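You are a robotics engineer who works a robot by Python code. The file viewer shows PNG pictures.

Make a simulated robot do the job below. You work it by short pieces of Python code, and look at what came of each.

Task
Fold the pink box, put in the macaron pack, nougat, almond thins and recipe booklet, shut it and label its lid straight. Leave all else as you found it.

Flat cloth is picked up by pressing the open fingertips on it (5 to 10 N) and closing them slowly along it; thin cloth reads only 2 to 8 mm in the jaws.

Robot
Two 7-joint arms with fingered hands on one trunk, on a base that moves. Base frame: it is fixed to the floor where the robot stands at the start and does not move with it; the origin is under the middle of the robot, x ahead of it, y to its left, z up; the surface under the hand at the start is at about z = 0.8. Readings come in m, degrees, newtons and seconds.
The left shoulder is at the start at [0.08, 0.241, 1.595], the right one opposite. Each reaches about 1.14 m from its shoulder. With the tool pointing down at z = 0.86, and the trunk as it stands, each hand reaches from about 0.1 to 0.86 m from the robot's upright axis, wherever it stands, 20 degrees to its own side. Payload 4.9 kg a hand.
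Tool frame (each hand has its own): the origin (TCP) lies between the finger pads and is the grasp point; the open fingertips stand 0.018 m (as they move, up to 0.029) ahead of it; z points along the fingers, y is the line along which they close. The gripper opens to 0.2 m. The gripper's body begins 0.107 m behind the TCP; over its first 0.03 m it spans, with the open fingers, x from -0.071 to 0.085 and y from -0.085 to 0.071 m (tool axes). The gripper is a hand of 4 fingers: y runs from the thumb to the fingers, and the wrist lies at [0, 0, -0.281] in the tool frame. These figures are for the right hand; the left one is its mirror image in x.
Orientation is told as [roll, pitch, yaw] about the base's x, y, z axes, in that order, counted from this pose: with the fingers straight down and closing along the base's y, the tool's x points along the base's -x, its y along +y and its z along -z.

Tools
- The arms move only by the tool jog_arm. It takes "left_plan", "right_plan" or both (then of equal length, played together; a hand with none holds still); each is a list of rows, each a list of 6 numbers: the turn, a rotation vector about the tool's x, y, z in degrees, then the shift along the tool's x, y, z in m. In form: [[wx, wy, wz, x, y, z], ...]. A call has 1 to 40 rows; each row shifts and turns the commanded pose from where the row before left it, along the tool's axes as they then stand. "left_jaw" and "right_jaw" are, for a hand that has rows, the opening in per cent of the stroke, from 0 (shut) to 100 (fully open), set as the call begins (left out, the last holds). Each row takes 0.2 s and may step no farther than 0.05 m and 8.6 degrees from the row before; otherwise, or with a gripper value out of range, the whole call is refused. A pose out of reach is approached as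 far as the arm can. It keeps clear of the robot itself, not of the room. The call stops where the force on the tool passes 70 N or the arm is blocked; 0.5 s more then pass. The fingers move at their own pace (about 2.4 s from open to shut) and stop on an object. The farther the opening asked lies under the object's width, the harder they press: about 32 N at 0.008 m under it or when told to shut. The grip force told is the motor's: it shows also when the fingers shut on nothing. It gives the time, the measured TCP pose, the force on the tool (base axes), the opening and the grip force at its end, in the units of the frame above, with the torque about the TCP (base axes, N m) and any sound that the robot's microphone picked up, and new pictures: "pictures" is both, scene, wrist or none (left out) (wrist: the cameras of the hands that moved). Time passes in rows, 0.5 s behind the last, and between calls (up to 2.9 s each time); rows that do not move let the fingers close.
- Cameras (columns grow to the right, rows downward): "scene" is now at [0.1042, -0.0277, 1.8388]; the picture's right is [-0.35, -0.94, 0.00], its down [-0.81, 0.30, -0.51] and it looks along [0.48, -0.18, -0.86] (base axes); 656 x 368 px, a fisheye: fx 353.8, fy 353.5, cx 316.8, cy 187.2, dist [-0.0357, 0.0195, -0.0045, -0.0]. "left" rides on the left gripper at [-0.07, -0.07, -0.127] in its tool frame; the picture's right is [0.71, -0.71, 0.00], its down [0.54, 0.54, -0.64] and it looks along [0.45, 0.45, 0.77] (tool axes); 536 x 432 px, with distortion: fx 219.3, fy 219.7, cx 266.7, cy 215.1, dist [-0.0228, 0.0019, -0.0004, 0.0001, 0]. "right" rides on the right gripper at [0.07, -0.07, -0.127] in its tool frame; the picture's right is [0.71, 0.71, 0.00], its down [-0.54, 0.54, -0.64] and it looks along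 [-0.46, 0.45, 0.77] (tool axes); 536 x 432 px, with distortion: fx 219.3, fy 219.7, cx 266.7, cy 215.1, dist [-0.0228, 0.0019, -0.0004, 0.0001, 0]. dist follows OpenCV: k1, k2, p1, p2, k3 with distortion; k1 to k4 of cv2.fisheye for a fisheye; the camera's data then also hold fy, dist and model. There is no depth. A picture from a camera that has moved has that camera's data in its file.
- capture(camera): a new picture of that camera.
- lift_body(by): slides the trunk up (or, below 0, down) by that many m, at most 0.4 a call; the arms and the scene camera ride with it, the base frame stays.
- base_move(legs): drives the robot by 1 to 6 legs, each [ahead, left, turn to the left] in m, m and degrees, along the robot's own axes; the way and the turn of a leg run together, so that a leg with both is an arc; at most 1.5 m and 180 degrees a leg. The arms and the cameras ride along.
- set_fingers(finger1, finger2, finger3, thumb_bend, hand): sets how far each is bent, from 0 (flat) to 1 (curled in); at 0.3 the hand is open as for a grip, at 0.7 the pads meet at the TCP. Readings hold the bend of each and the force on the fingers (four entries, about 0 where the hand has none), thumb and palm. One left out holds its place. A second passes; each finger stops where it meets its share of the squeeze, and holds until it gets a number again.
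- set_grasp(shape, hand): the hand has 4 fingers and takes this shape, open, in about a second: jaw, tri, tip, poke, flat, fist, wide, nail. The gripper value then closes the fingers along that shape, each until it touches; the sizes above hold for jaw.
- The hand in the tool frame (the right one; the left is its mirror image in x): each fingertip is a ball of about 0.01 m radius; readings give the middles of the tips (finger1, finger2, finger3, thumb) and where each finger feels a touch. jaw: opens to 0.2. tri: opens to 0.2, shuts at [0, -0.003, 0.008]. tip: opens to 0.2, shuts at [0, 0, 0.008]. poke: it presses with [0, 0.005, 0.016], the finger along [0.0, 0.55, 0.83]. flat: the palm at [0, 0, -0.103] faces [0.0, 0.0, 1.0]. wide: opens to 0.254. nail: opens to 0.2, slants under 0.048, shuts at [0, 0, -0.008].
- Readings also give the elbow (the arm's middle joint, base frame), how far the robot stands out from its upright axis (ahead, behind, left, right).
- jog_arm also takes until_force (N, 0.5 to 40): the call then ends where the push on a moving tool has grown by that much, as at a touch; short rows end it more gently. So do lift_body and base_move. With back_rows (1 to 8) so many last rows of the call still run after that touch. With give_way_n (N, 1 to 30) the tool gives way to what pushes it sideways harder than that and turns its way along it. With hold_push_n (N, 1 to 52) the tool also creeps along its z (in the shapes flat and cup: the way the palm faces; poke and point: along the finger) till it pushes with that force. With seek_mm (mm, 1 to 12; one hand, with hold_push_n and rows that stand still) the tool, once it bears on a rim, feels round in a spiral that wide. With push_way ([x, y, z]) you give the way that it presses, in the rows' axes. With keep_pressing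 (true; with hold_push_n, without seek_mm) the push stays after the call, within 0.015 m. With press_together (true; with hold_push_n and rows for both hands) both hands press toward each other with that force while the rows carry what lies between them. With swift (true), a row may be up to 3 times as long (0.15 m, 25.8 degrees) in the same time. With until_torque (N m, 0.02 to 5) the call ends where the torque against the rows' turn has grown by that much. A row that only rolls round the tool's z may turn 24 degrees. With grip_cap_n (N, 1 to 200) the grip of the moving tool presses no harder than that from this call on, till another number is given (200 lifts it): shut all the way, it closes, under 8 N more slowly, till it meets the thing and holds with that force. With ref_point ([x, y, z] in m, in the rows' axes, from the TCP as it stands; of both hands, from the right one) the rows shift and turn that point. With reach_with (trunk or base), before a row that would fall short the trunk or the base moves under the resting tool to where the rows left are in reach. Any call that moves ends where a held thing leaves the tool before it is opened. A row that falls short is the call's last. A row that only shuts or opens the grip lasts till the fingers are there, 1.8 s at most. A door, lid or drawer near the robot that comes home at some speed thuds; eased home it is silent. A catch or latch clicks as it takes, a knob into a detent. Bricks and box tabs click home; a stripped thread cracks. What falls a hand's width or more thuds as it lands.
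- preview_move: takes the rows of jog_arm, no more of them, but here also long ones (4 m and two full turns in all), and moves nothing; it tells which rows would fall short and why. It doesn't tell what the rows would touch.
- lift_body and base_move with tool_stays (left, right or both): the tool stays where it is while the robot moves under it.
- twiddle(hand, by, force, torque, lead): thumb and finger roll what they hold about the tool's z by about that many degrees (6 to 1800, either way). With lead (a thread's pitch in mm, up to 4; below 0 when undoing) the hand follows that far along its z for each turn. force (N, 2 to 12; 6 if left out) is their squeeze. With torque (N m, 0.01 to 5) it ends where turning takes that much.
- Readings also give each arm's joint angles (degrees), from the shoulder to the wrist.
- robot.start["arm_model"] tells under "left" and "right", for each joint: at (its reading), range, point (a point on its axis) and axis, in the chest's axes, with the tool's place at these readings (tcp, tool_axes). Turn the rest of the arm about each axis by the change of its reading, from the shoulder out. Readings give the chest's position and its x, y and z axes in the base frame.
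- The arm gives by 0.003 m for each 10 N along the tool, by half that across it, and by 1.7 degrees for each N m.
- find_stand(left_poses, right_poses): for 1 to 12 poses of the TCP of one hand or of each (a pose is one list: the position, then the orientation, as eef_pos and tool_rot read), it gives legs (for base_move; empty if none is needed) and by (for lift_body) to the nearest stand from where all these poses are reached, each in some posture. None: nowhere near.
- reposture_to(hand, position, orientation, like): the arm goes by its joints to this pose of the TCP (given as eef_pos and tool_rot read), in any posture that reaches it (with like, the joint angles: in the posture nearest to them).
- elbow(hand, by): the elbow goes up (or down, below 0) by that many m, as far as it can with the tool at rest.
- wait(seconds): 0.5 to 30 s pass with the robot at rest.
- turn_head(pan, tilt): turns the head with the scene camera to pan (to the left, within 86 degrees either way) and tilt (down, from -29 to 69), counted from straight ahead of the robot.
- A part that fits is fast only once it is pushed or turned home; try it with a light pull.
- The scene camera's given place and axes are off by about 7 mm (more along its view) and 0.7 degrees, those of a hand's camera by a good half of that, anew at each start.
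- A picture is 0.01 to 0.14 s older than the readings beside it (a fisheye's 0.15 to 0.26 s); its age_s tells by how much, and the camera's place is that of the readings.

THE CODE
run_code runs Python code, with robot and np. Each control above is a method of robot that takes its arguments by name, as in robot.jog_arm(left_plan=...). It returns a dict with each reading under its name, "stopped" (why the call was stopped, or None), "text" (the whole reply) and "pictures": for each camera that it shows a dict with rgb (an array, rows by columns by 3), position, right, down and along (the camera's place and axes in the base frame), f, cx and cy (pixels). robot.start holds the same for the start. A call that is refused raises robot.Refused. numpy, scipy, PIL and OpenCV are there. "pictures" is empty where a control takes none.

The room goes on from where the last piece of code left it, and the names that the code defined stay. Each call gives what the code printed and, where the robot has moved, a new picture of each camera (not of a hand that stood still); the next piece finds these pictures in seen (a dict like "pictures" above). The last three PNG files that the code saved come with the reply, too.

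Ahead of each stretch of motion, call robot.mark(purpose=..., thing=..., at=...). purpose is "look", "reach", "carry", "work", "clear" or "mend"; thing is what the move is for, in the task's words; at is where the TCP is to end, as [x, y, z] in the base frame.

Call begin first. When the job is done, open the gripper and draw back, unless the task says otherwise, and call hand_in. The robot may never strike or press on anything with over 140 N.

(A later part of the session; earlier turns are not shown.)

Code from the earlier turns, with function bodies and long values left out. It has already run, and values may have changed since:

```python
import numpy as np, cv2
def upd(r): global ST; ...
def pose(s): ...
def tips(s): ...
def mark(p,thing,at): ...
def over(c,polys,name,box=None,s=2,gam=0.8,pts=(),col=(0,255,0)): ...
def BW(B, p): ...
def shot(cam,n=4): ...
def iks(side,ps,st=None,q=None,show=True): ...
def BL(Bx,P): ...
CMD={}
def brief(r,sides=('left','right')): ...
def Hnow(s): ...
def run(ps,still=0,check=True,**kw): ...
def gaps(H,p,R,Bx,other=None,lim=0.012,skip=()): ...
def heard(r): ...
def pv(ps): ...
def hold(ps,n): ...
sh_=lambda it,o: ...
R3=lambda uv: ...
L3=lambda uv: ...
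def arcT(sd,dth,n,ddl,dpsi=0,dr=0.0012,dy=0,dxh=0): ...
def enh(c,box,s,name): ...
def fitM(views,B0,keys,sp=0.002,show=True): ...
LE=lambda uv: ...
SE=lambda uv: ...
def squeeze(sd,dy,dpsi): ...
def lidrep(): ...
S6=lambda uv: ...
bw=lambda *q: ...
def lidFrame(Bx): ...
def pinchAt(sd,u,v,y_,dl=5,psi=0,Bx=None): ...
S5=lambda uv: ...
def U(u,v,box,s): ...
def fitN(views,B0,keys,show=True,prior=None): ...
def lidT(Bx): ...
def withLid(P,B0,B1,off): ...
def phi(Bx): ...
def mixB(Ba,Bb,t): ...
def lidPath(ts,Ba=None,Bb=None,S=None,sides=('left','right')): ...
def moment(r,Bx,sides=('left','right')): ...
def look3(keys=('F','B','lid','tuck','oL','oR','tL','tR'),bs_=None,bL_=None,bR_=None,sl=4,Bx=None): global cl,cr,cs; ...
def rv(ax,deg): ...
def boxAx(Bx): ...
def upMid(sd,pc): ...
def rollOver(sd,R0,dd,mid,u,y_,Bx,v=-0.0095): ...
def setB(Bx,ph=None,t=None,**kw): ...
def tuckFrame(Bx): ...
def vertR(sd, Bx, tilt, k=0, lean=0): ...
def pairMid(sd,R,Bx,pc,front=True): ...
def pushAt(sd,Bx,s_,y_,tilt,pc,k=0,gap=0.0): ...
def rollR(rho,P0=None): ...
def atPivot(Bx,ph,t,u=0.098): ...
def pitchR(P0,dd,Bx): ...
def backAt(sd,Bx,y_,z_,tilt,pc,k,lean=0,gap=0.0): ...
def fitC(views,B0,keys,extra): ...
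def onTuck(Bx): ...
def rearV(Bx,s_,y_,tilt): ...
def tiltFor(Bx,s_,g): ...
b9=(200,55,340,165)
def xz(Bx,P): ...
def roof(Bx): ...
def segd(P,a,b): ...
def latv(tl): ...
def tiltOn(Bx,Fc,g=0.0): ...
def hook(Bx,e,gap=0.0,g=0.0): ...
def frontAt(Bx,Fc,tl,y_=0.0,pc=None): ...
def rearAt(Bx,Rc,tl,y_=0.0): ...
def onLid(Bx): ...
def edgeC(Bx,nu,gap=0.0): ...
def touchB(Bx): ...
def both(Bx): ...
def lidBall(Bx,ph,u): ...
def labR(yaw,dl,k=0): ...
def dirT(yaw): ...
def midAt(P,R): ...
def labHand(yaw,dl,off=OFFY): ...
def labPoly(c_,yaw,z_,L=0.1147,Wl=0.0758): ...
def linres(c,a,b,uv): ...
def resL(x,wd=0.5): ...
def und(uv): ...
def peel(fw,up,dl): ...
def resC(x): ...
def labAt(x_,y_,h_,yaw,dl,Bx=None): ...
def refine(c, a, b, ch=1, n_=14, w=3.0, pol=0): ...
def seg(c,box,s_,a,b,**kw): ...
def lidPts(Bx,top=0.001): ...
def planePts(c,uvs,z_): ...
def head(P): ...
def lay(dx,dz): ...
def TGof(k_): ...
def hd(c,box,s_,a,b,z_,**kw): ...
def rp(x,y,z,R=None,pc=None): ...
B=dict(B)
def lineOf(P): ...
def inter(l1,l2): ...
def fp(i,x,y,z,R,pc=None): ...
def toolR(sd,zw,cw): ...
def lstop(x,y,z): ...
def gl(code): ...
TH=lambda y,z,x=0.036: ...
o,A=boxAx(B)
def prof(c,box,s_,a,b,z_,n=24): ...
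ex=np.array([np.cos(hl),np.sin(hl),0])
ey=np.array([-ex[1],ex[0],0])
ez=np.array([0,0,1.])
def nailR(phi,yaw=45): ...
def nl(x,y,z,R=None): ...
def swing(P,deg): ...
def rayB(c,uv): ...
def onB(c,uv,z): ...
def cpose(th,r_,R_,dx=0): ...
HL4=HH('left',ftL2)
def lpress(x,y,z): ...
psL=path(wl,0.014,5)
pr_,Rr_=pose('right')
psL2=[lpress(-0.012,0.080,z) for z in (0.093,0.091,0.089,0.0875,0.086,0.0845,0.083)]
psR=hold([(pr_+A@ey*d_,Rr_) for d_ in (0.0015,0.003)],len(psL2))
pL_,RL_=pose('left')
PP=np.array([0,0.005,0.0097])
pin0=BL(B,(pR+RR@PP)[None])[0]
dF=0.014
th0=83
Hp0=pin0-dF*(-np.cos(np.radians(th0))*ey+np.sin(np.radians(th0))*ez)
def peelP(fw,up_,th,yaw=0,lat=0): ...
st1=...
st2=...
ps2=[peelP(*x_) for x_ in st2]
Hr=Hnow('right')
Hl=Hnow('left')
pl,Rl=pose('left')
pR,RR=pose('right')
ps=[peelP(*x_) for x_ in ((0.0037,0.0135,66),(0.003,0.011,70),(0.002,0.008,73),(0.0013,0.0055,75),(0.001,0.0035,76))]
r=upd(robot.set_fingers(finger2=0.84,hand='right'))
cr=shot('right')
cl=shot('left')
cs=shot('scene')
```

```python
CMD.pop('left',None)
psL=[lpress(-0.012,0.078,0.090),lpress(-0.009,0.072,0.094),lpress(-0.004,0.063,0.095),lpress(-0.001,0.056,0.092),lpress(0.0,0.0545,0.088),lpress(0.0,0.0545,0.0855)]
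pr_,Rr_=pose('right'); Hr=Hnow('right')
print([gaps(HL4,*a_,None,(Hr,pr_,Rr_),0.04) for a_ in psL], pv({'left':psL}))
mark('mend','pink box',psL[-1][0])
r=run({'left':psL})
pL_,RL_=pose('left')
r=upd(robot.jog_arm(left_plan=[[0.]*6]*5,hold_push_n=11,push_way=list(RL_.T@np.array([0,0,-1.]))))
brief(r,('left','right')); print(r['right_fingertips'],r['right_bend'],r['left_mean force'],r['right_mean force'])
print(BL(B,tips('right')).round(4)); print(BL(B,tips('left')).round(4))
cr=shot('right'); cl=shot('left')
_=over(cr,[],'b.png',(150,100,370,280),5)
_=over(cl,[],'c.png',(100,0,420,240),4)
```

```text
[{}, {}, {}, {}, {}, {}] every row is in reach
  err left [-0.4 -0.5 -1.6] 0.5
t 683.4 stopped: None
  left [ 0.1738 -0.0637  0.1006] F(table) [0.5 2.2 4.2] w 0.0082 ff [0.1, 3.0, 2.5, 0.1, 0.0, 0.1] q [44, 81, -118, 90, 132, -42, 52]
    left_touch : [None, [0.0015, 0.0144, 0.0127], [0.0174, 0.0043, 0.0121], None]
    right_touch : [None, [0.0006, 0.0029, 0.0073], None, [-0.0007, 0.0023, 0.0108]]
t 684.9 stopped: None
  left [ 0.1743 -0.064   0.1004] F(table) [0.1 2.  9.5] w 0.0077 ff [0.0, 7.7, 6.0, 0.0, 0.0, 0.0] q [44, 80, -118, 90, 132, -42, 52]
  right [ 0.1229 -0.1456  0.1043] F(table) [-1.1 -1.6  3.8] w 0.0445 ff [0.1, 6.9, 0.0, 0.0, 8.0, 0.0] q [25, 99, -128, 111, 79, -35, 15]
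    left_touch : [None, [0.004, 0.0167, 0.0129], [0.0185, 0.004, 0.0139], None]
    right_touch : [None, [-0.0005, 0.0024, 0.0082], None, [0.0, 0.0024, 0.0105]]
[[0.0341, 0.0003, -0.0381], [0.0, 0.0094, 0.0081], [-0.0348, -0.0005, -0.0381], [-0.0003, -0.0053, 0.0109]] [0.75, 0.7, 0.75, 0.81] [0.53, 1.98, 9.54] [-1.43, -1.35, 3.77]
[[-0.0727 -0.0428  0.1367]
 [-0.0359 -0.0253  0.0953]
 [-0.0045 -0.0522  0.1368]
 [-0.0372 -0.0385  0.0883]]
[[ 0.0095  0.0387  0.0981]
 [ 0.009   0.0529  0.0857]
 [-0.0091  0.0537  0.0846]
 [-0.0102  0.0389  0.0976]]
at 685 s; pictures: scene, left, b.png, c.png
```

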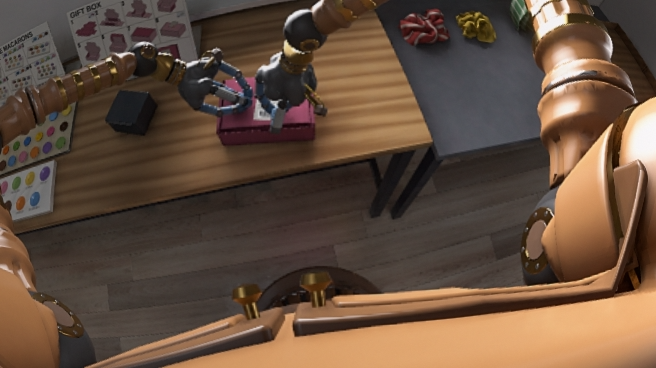

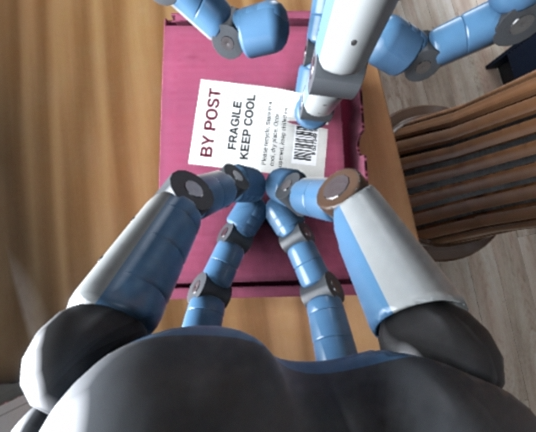

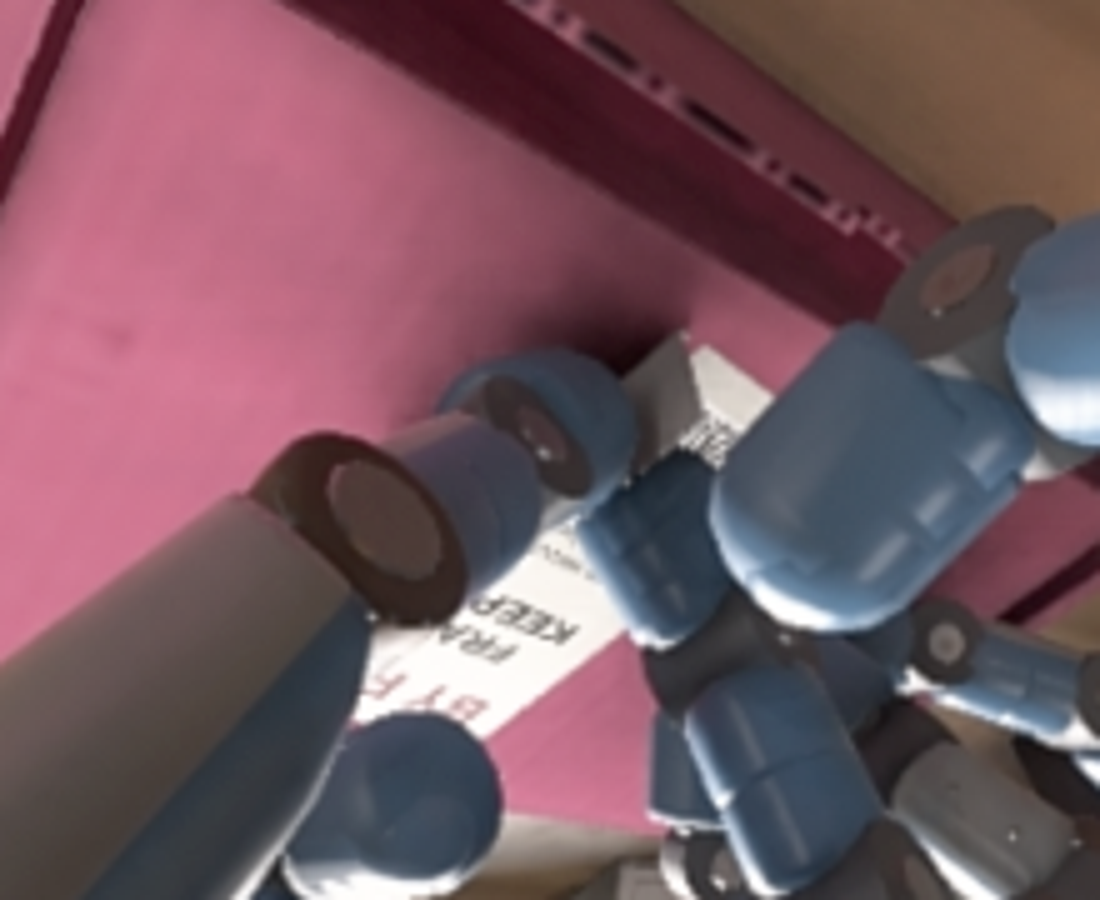

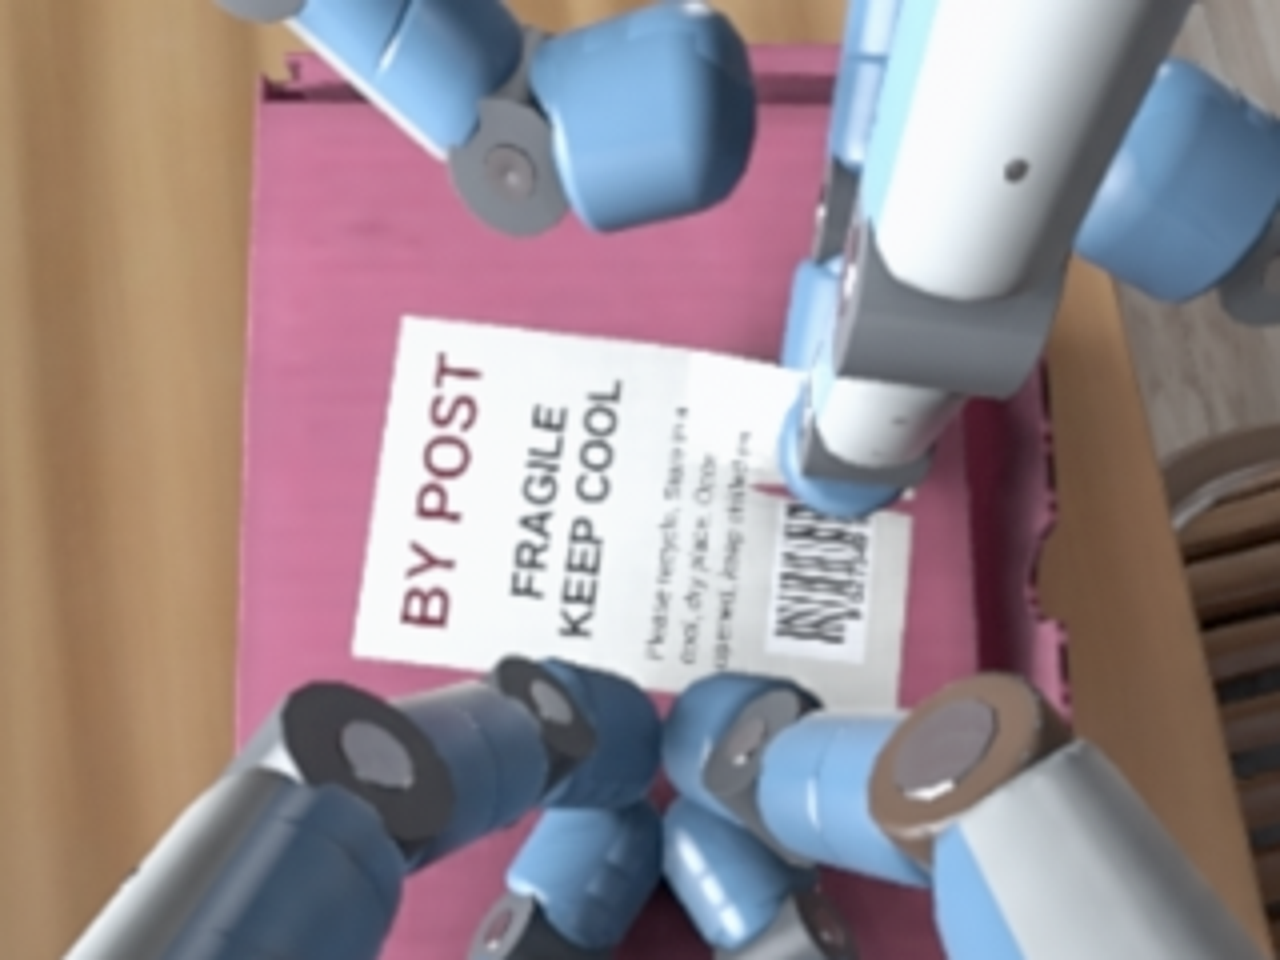

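```python
ps=[peelP(*x_) for x_ in ((0.001,0.0055,76),(0.0012,0.0075,76),(0.0015,0.0092,75),(0.0018,0.0108,74),(0.0021,0.0124,73),(0.0025,0.014,72),(0.003,0.0156,70),(0.0035,0.0172,68),(0.004,0.0188,66))]
mark('mend','label',ps[-1][0])
r=run({'right':ps},still=2,until_force=13.5)
brief(r,('left',)); print(r['right_fingertips'],r.get('right_mean force'),r.get('left_mean force'),heard(r))
pR,RR=pose('right'); print((BL(B,(pR+RR@PP)[None])[0]-pin0).round(4))
cr=shot('right'); cl=shot('left'); cs=shot('scene')
_=over(cs,[],'a.png',b9,9)
_=over(cr,[],'b.png',(150,100,370,280),5)
_=over(cl,[],'c.png',(100,0,420,240),4)
```

```text
err right [ 1.   0.3 -3. ] 0.2
t 687.2 stopped: None
  right [ 0.1255 -0.1475  0.1134] F(table) [ 0.7  1.5 -6.1] w 0.0472 ff [0.1, 4.9, 0.1, 0.0, 4.9, 0.0] q [33, 96, -127, 114, 71, -28, 15]
    left_touch : [None, [0.0055, 0.0189, 0.0139], [0.0198, 0.0053, 0.0144], None]
    right_touch : [None, [0.0006, -0.0014, 0.0118], None, [-0.0002, -0.0024, 0.0138]]
t 687.2 stopped: None
  left [ 0.1738 -0.0649  0.1012] F(table) [-1.3  0.1 15.5] w 0.0074 ff [0.0, 10.7, 6.6, 0.0, 0.0, 0.1] q [44, 81, -118, 90, 132, -42, 52]
    left_touch : [None, [0.0055, 0.0189, 0.0139], [0.0198, 0.0053, 0.0144], None]
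    right_touch : [None, [0.0006, -0.0014, 0.0118], None, [-0.0002, -0.0024, 0.0138]]
[[0.0341, 0.0003, -0.0381], [-0.0012, 0.0025, 0.0026], [-0.0348, -0.0005, -0.0381], [-0.0001, -0.0104, 0.0128]] [1.02, 1.32, -6.11] [-1.23, 0.35, 15.52] []
[ 0.0045 -0.004   0.0147]
at 687 s; pictures: scene, right, a.png, b.png, c.png
```

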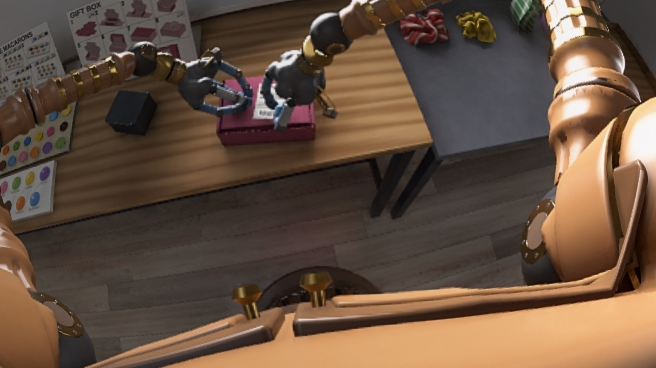

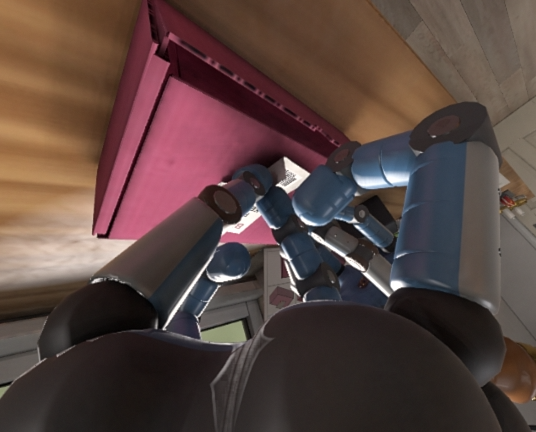

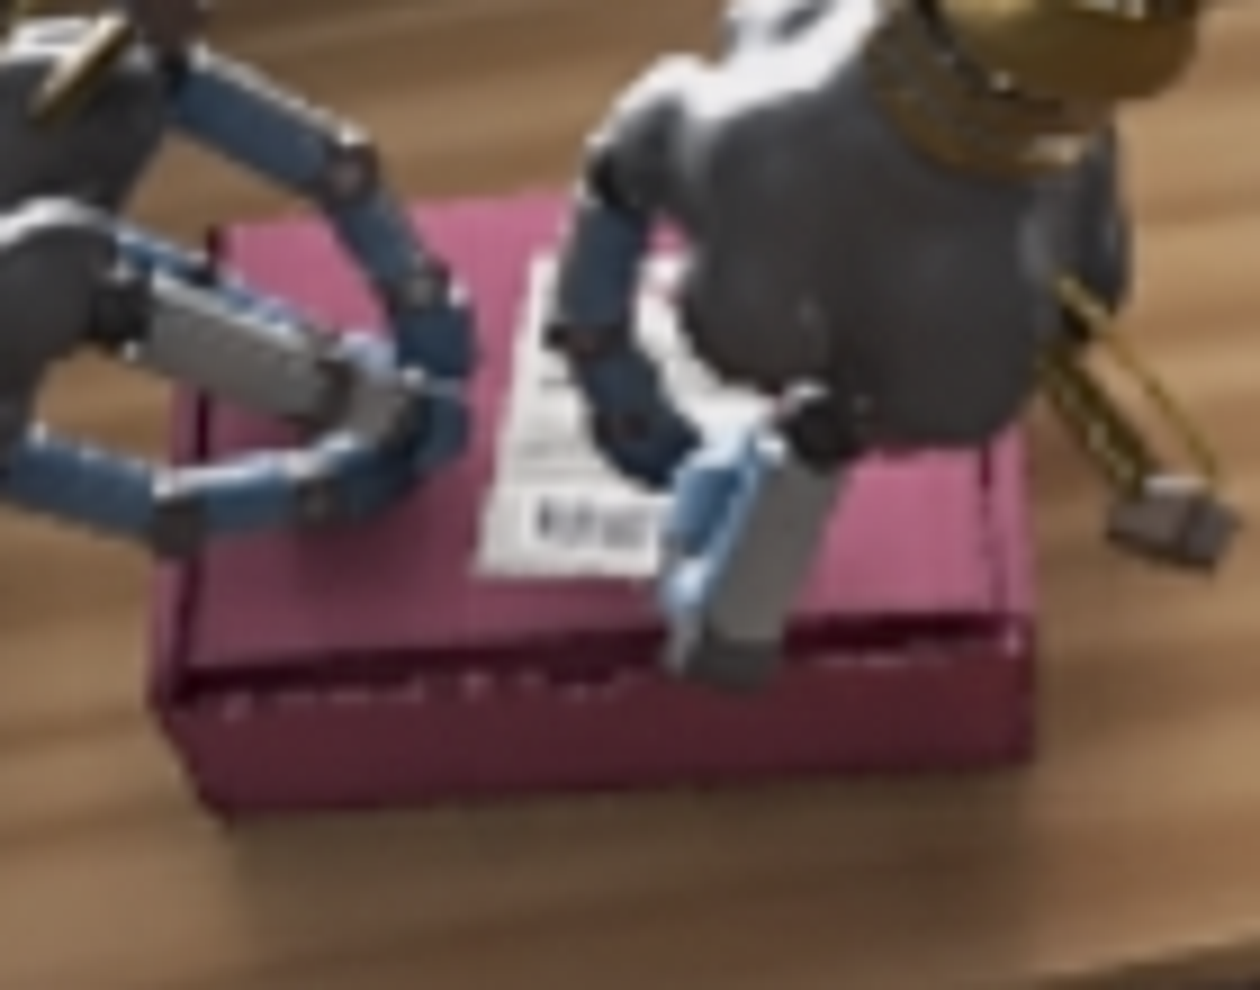

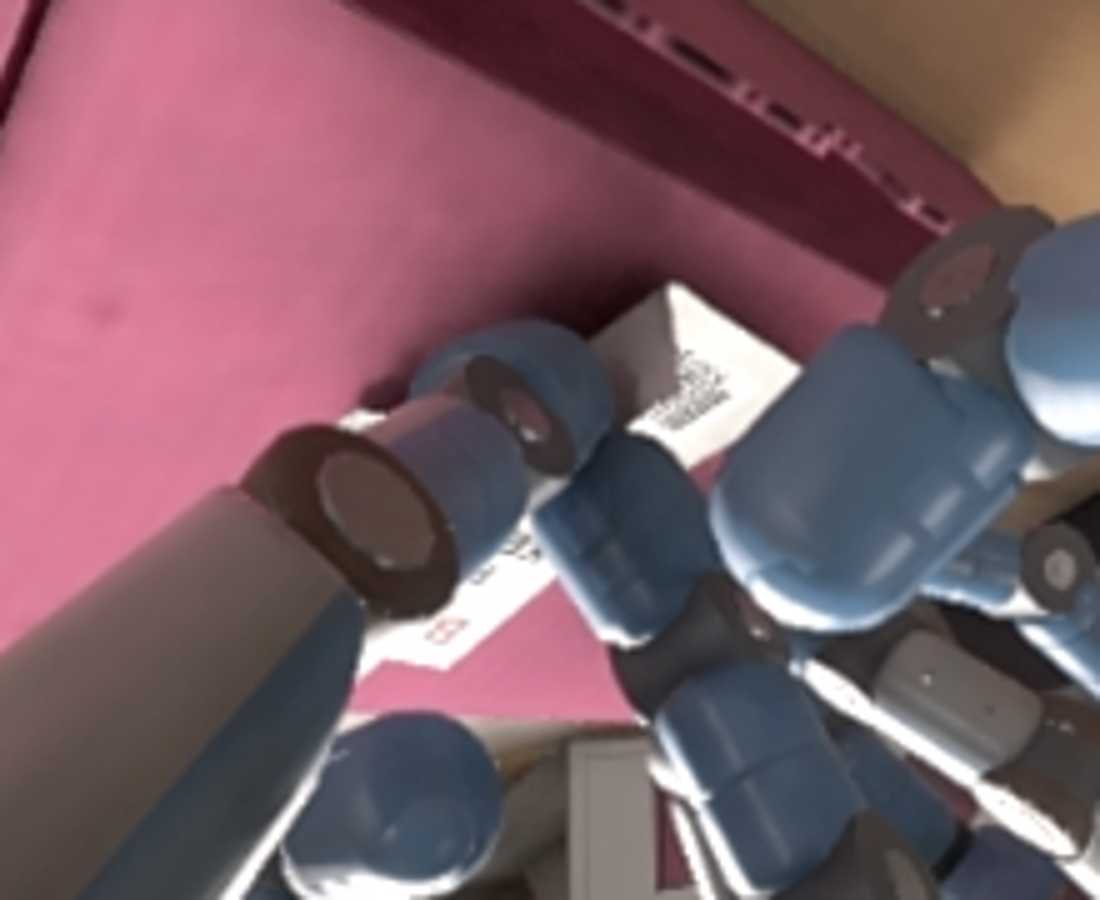

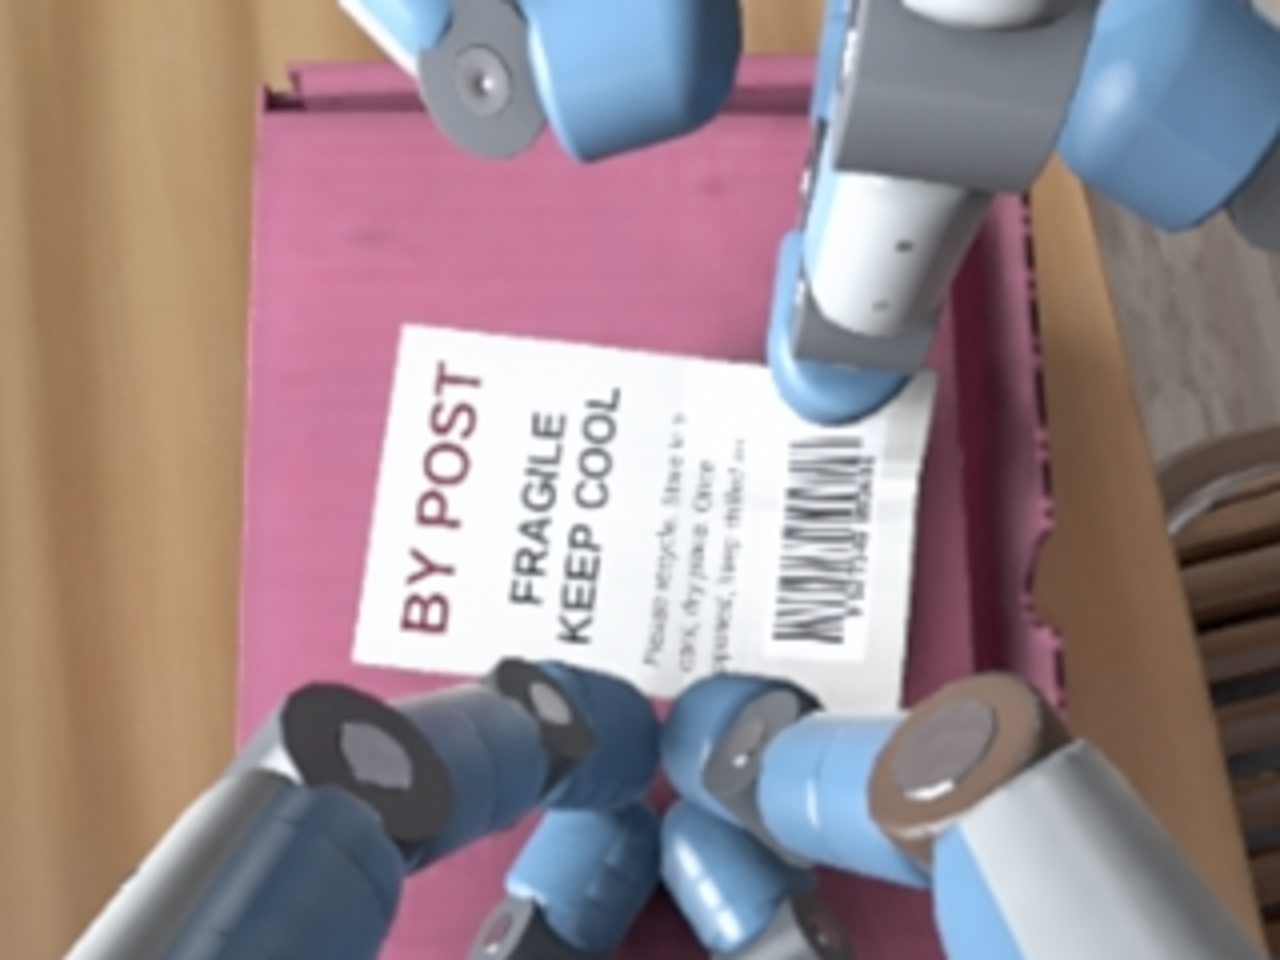

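```python
CMD.pop('right',None); pR,RR=pose('right')
PQ=np.array([0,-0.002,0.0128]); pq=BL(B,(pR+RR@PQ)[None])[0]; print(pq.round(4))
h2=np.array([-0.0175,-0.027,0.0755]); h2w=BW(B,h2).ravel(); pqw=pR+RR@PQ
v0=pqw-h2w; axw=A@ey; vr=v0-axw*(v0@axw); print('radius',np.linalg.norm(vr).round(4),'elev',np.degrees(np.arctan2(vr[2],-vr@(A@ex))).round(1))
def arc2(a_,dr,pitch):
    Q=rv(axw,a_); R_=rv(axw,pitch)@RR
    return (h2w+Q@(v0+vr/np.linalg.norm(vr)*dr)-R_@PQ,R_)
ps=[arc2(*x_) for x_ in ((4,-0.0005,4),(9,-0.001,8),(14,-0.001,12),(19,-0.001,16),(24,-0.001,20),(29,-0.001,23),(33,-0.001,25))]
Hr=Hnow('right'); Hl=Hnow('left'); pl,Rl=pose('left')
print(pv({'right':ps}),[gaps(Hr,*p_,B,(Hl,pl,Rl),0.012) for p_ in ps[::3]])
mark('mend','label',ps[-1][0])
r=run({'right':ps},still=2,until_force=8)
brief(r,('left',)); print(r['right_fingertips'],r.get('right_mean force'),r.get('left_mean force'),heard(r))
cr=shot('right'); cl=shot('left'); cs=shot('scene')
_=over(cs,[],'a.png',b9,9)
_=over(cr,[],'b.png',(150,100,370,280),5)
_=over(cl,[],'c.png',(100,0,420,240),4)
```

```text
[-0.0339 -0.0339  0.0971]
radius 0.0265 elev 54.4
every row is in reach [{'lid:th': 5}, {'lid:th': 8}, {'lid:th': 9}]
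  err right [-2.2 -0.9  2.1] 0.1
t 689.8 stopped: None
  right [ 0.142  -0.1539  0.1183] F(table) [-0.4  0.   1.4] w 0.0461 ff [0.1, 9.1, 0.0, 0.0, 4.5, 0.0] q [36, 84, -116, 94, 121, -48, -29]
    left_touch : [None, [0.0057, 0.0201, 0.0138], [0.0202, 0.0058, 0.0141], None]
    right_touch : [None, [0.0034, 0.0016, 0.0139], None, [-0.0003, 0.0005, 0.0129]]
t 689.8 stopped: None
  left [ 0.1738 -0.0651  0.1015] F(table) [-1.2  0.3 16.1] w 0.0078 ff [0.0, 12.1, 4.8, 0.0, 0.0, 0.0] q [44, 81, -118, 90, 132, -42, 52]
    left_touch : [None, [0.0057, 0.0201, 0.0138], [0.0202, 0.0058, 0.0141], None]
    right_touch : [None, [0.0034, 0.0016, 0.0139], None, [-0.0003, 0.0005, 0.0129]]
[[0.0341, 0.0003, -0.0381], [0.0003, 0.003, 0.0033], [-0.0348, -0.0005, -0.0381], [0.0, -0.0072, 0.0116]] [-0.42, 0.12, 1.37] [-1.12, 0.55, 16.09] []
at 690 s; pictures: scene, right, a.png, b.png, c.png
```

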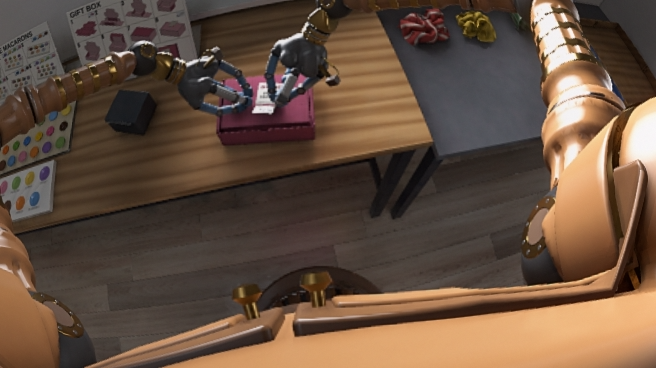

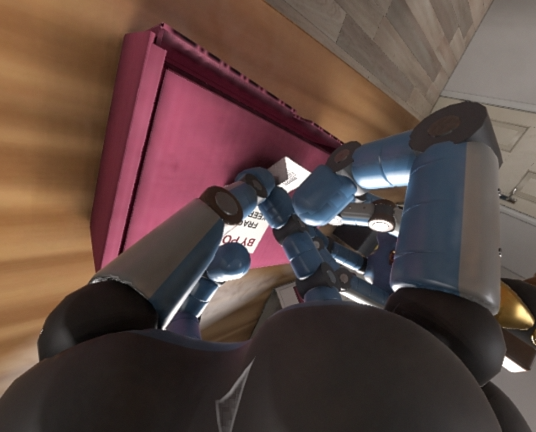

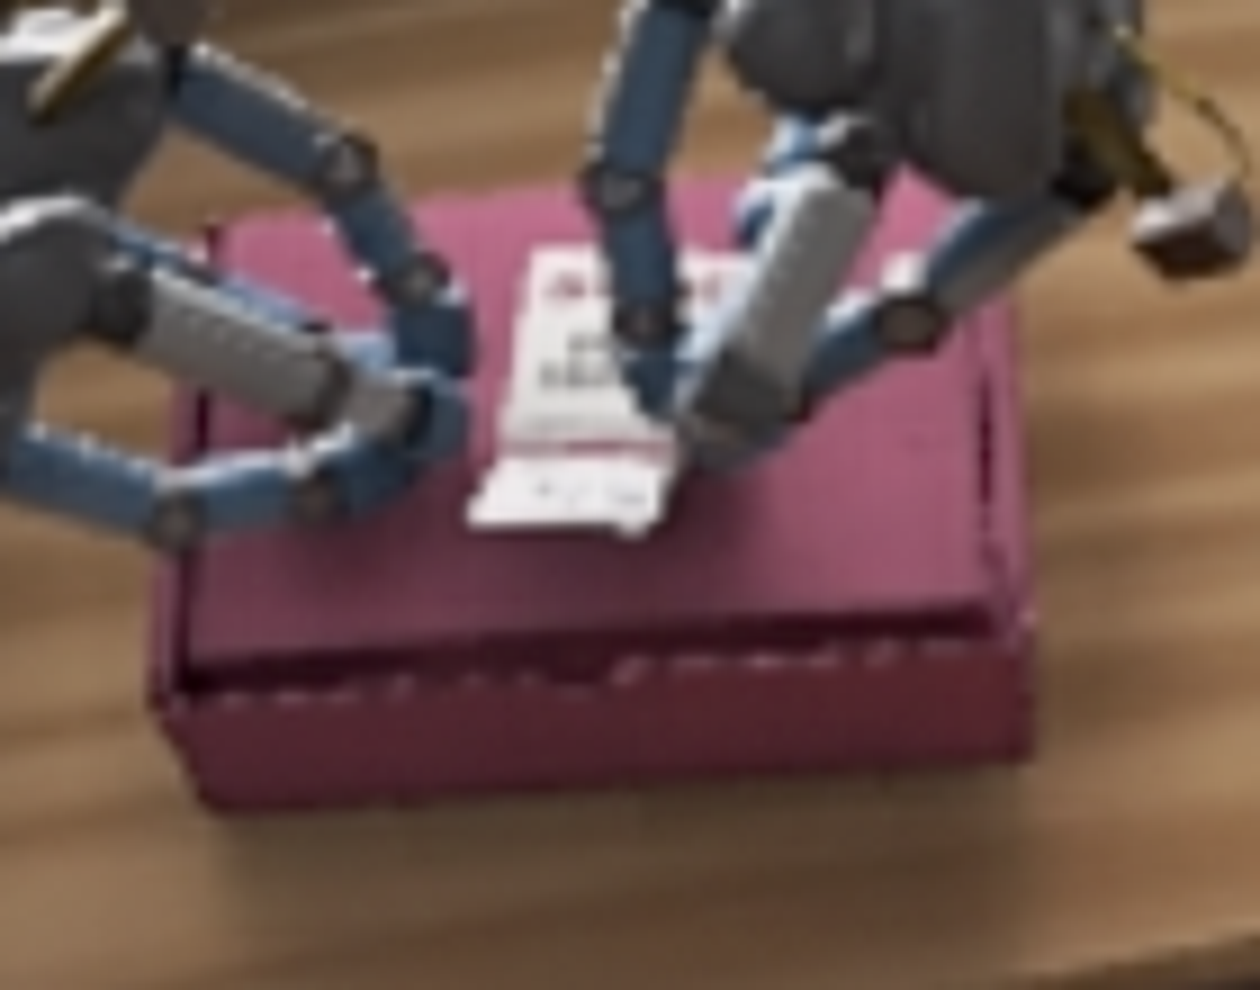

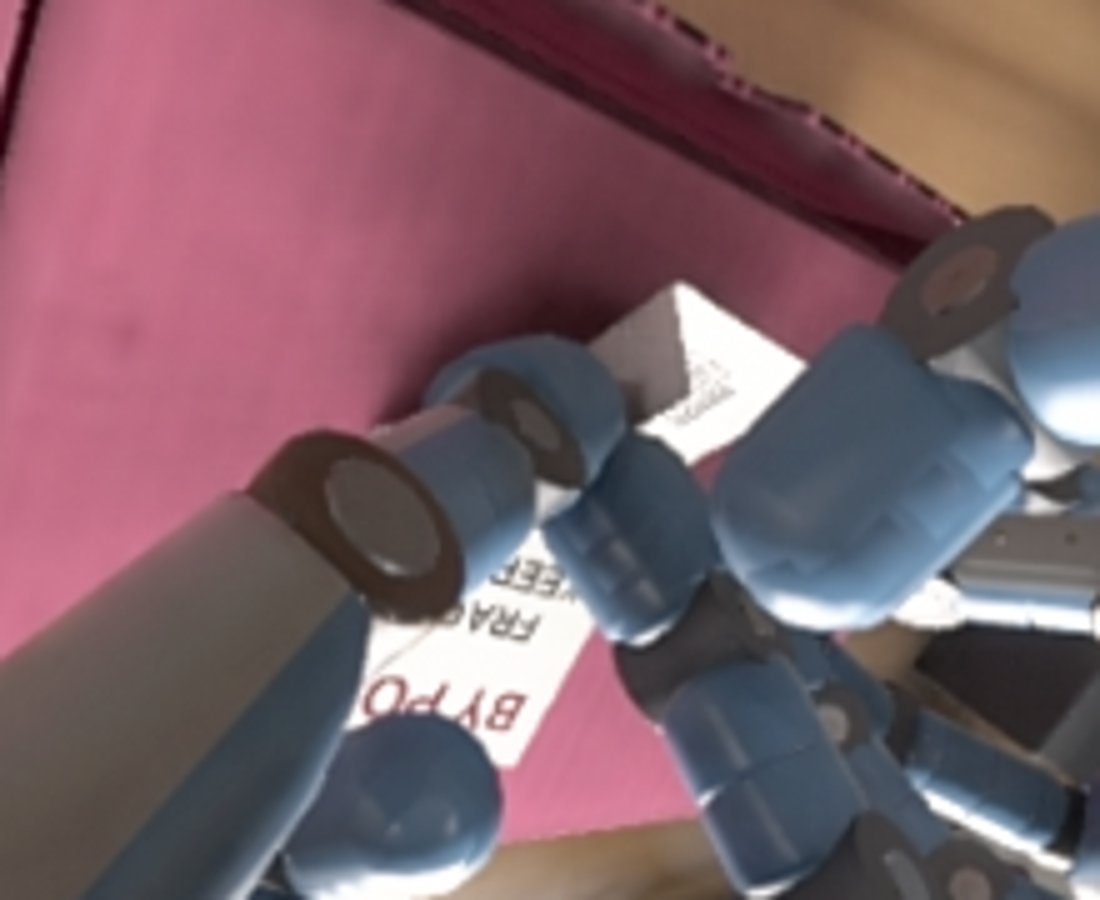

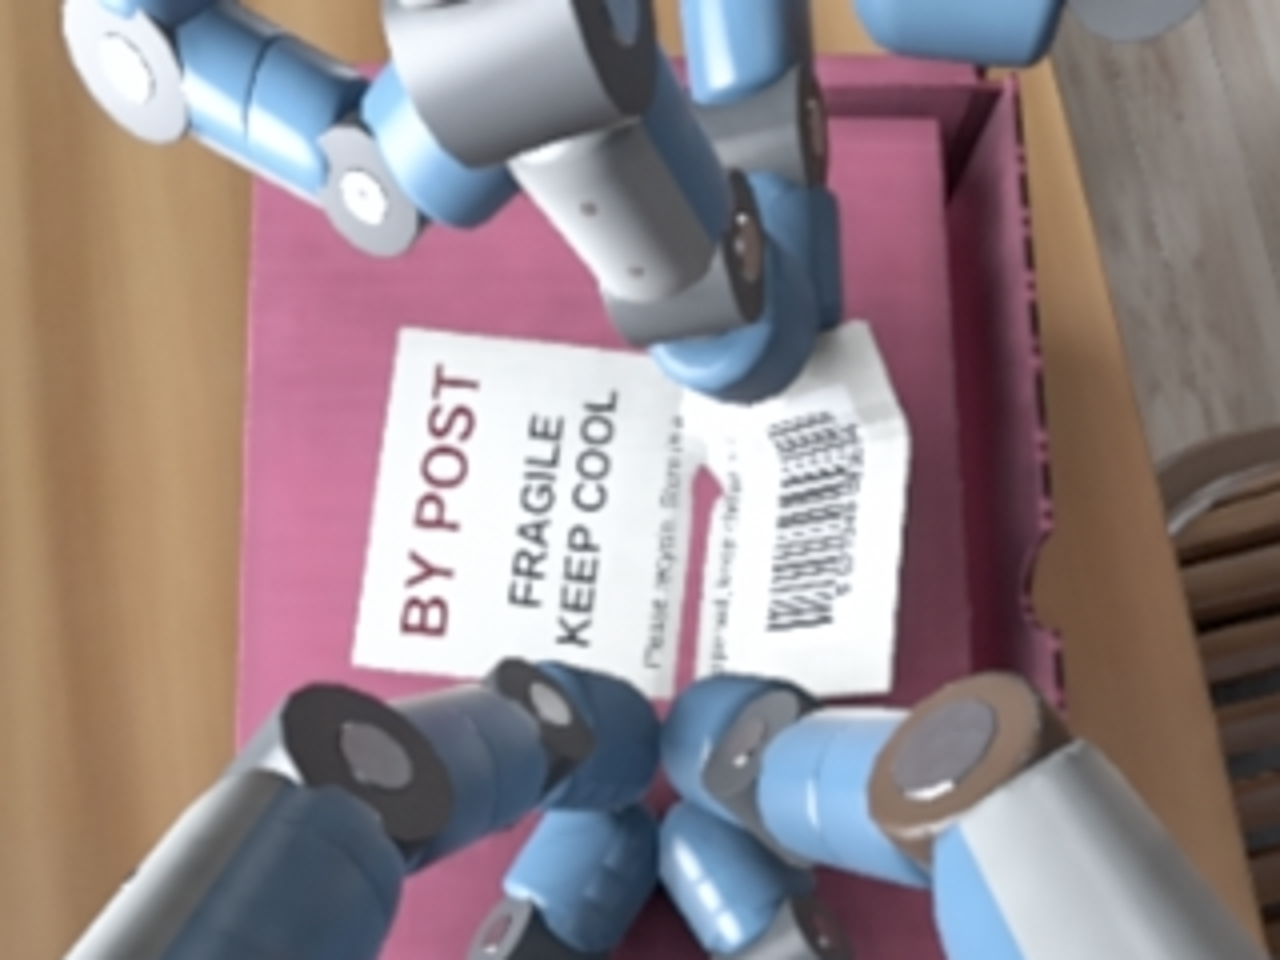

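```python
CMD.pop('right',None); pR,RR=pose('right')
ps=[(pR+A@(ez*dz+ex*0.0+ey*(-0.12*dz)),RR) for dz in np.arange(0.002,0.0141,0.002)]
mark('mend','label',ps[-1][0])
r=run({'right':ps},still=2,until_force=11.5)
brief(r,('left',)); print(r['right_fingertips'],r.get('right_mean force'),r.get('left_mean force'),heard(r))
cr=shot('right'); cl=shot('left'); cs=shot('scene')
_=over(cs,[],'a.png',b9,9)
_=over(cr,[],'b.png',(150,100,370,280),5)
_=over(cl,[],'c.png',(100,0,420,240),4)
```

```text
err right [ 1.6  0.7 -2.4] 0.0
t 691.7 stopped: None
  right [ 0.1431 -0.1548  0.1299] F(table) [ 0.2  0.2 -0.1] w 0.0461 ff [0.0, 6.1, 0.0, 0.0, 4.2, 0.0] q [37, 85, -115, 94, 121, -48, -29]
    left_touch : [None, [0.0057, 0.0192, 0.0141], [0.0203, 0.0057, 0.0144], None]
    right_touch : [None, [-0.0017, 0.001, 0.0138], None, [0.0005, 0.0009, 0.0129]]
t 691.7 stopped: None
  left [ 0.1736 -0.0649  0.1015] F(table) [-2.1  1.  16.5] w 0.0076 ff [0.1, 10.5, 6.6, 0.0, 0.0, 0.0] q [44, 80, -118, 90, 132, -42, 52]
    left_touch : [None, [0.0057, 0.0192, 0.0141], [0.0203, 0.0057, 0.0144], None]
    right_touch : [None, [-0.0017, 0.001, 0.0138], None, [0.0005, 0.0009, 0.0129]]
[[0.0341, 0.0003, -0.0381], [0.0003, 0.003, 0.0033], [-0.0348, -0.0005, -0.0381], [0.0, -0.0072, 0.0116]] [0.23, 0.12, -0.1] [-1.83, 1.42, 16.5] []
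at 692 s; pictures: scene, right, a.png, b.png, c.png
```

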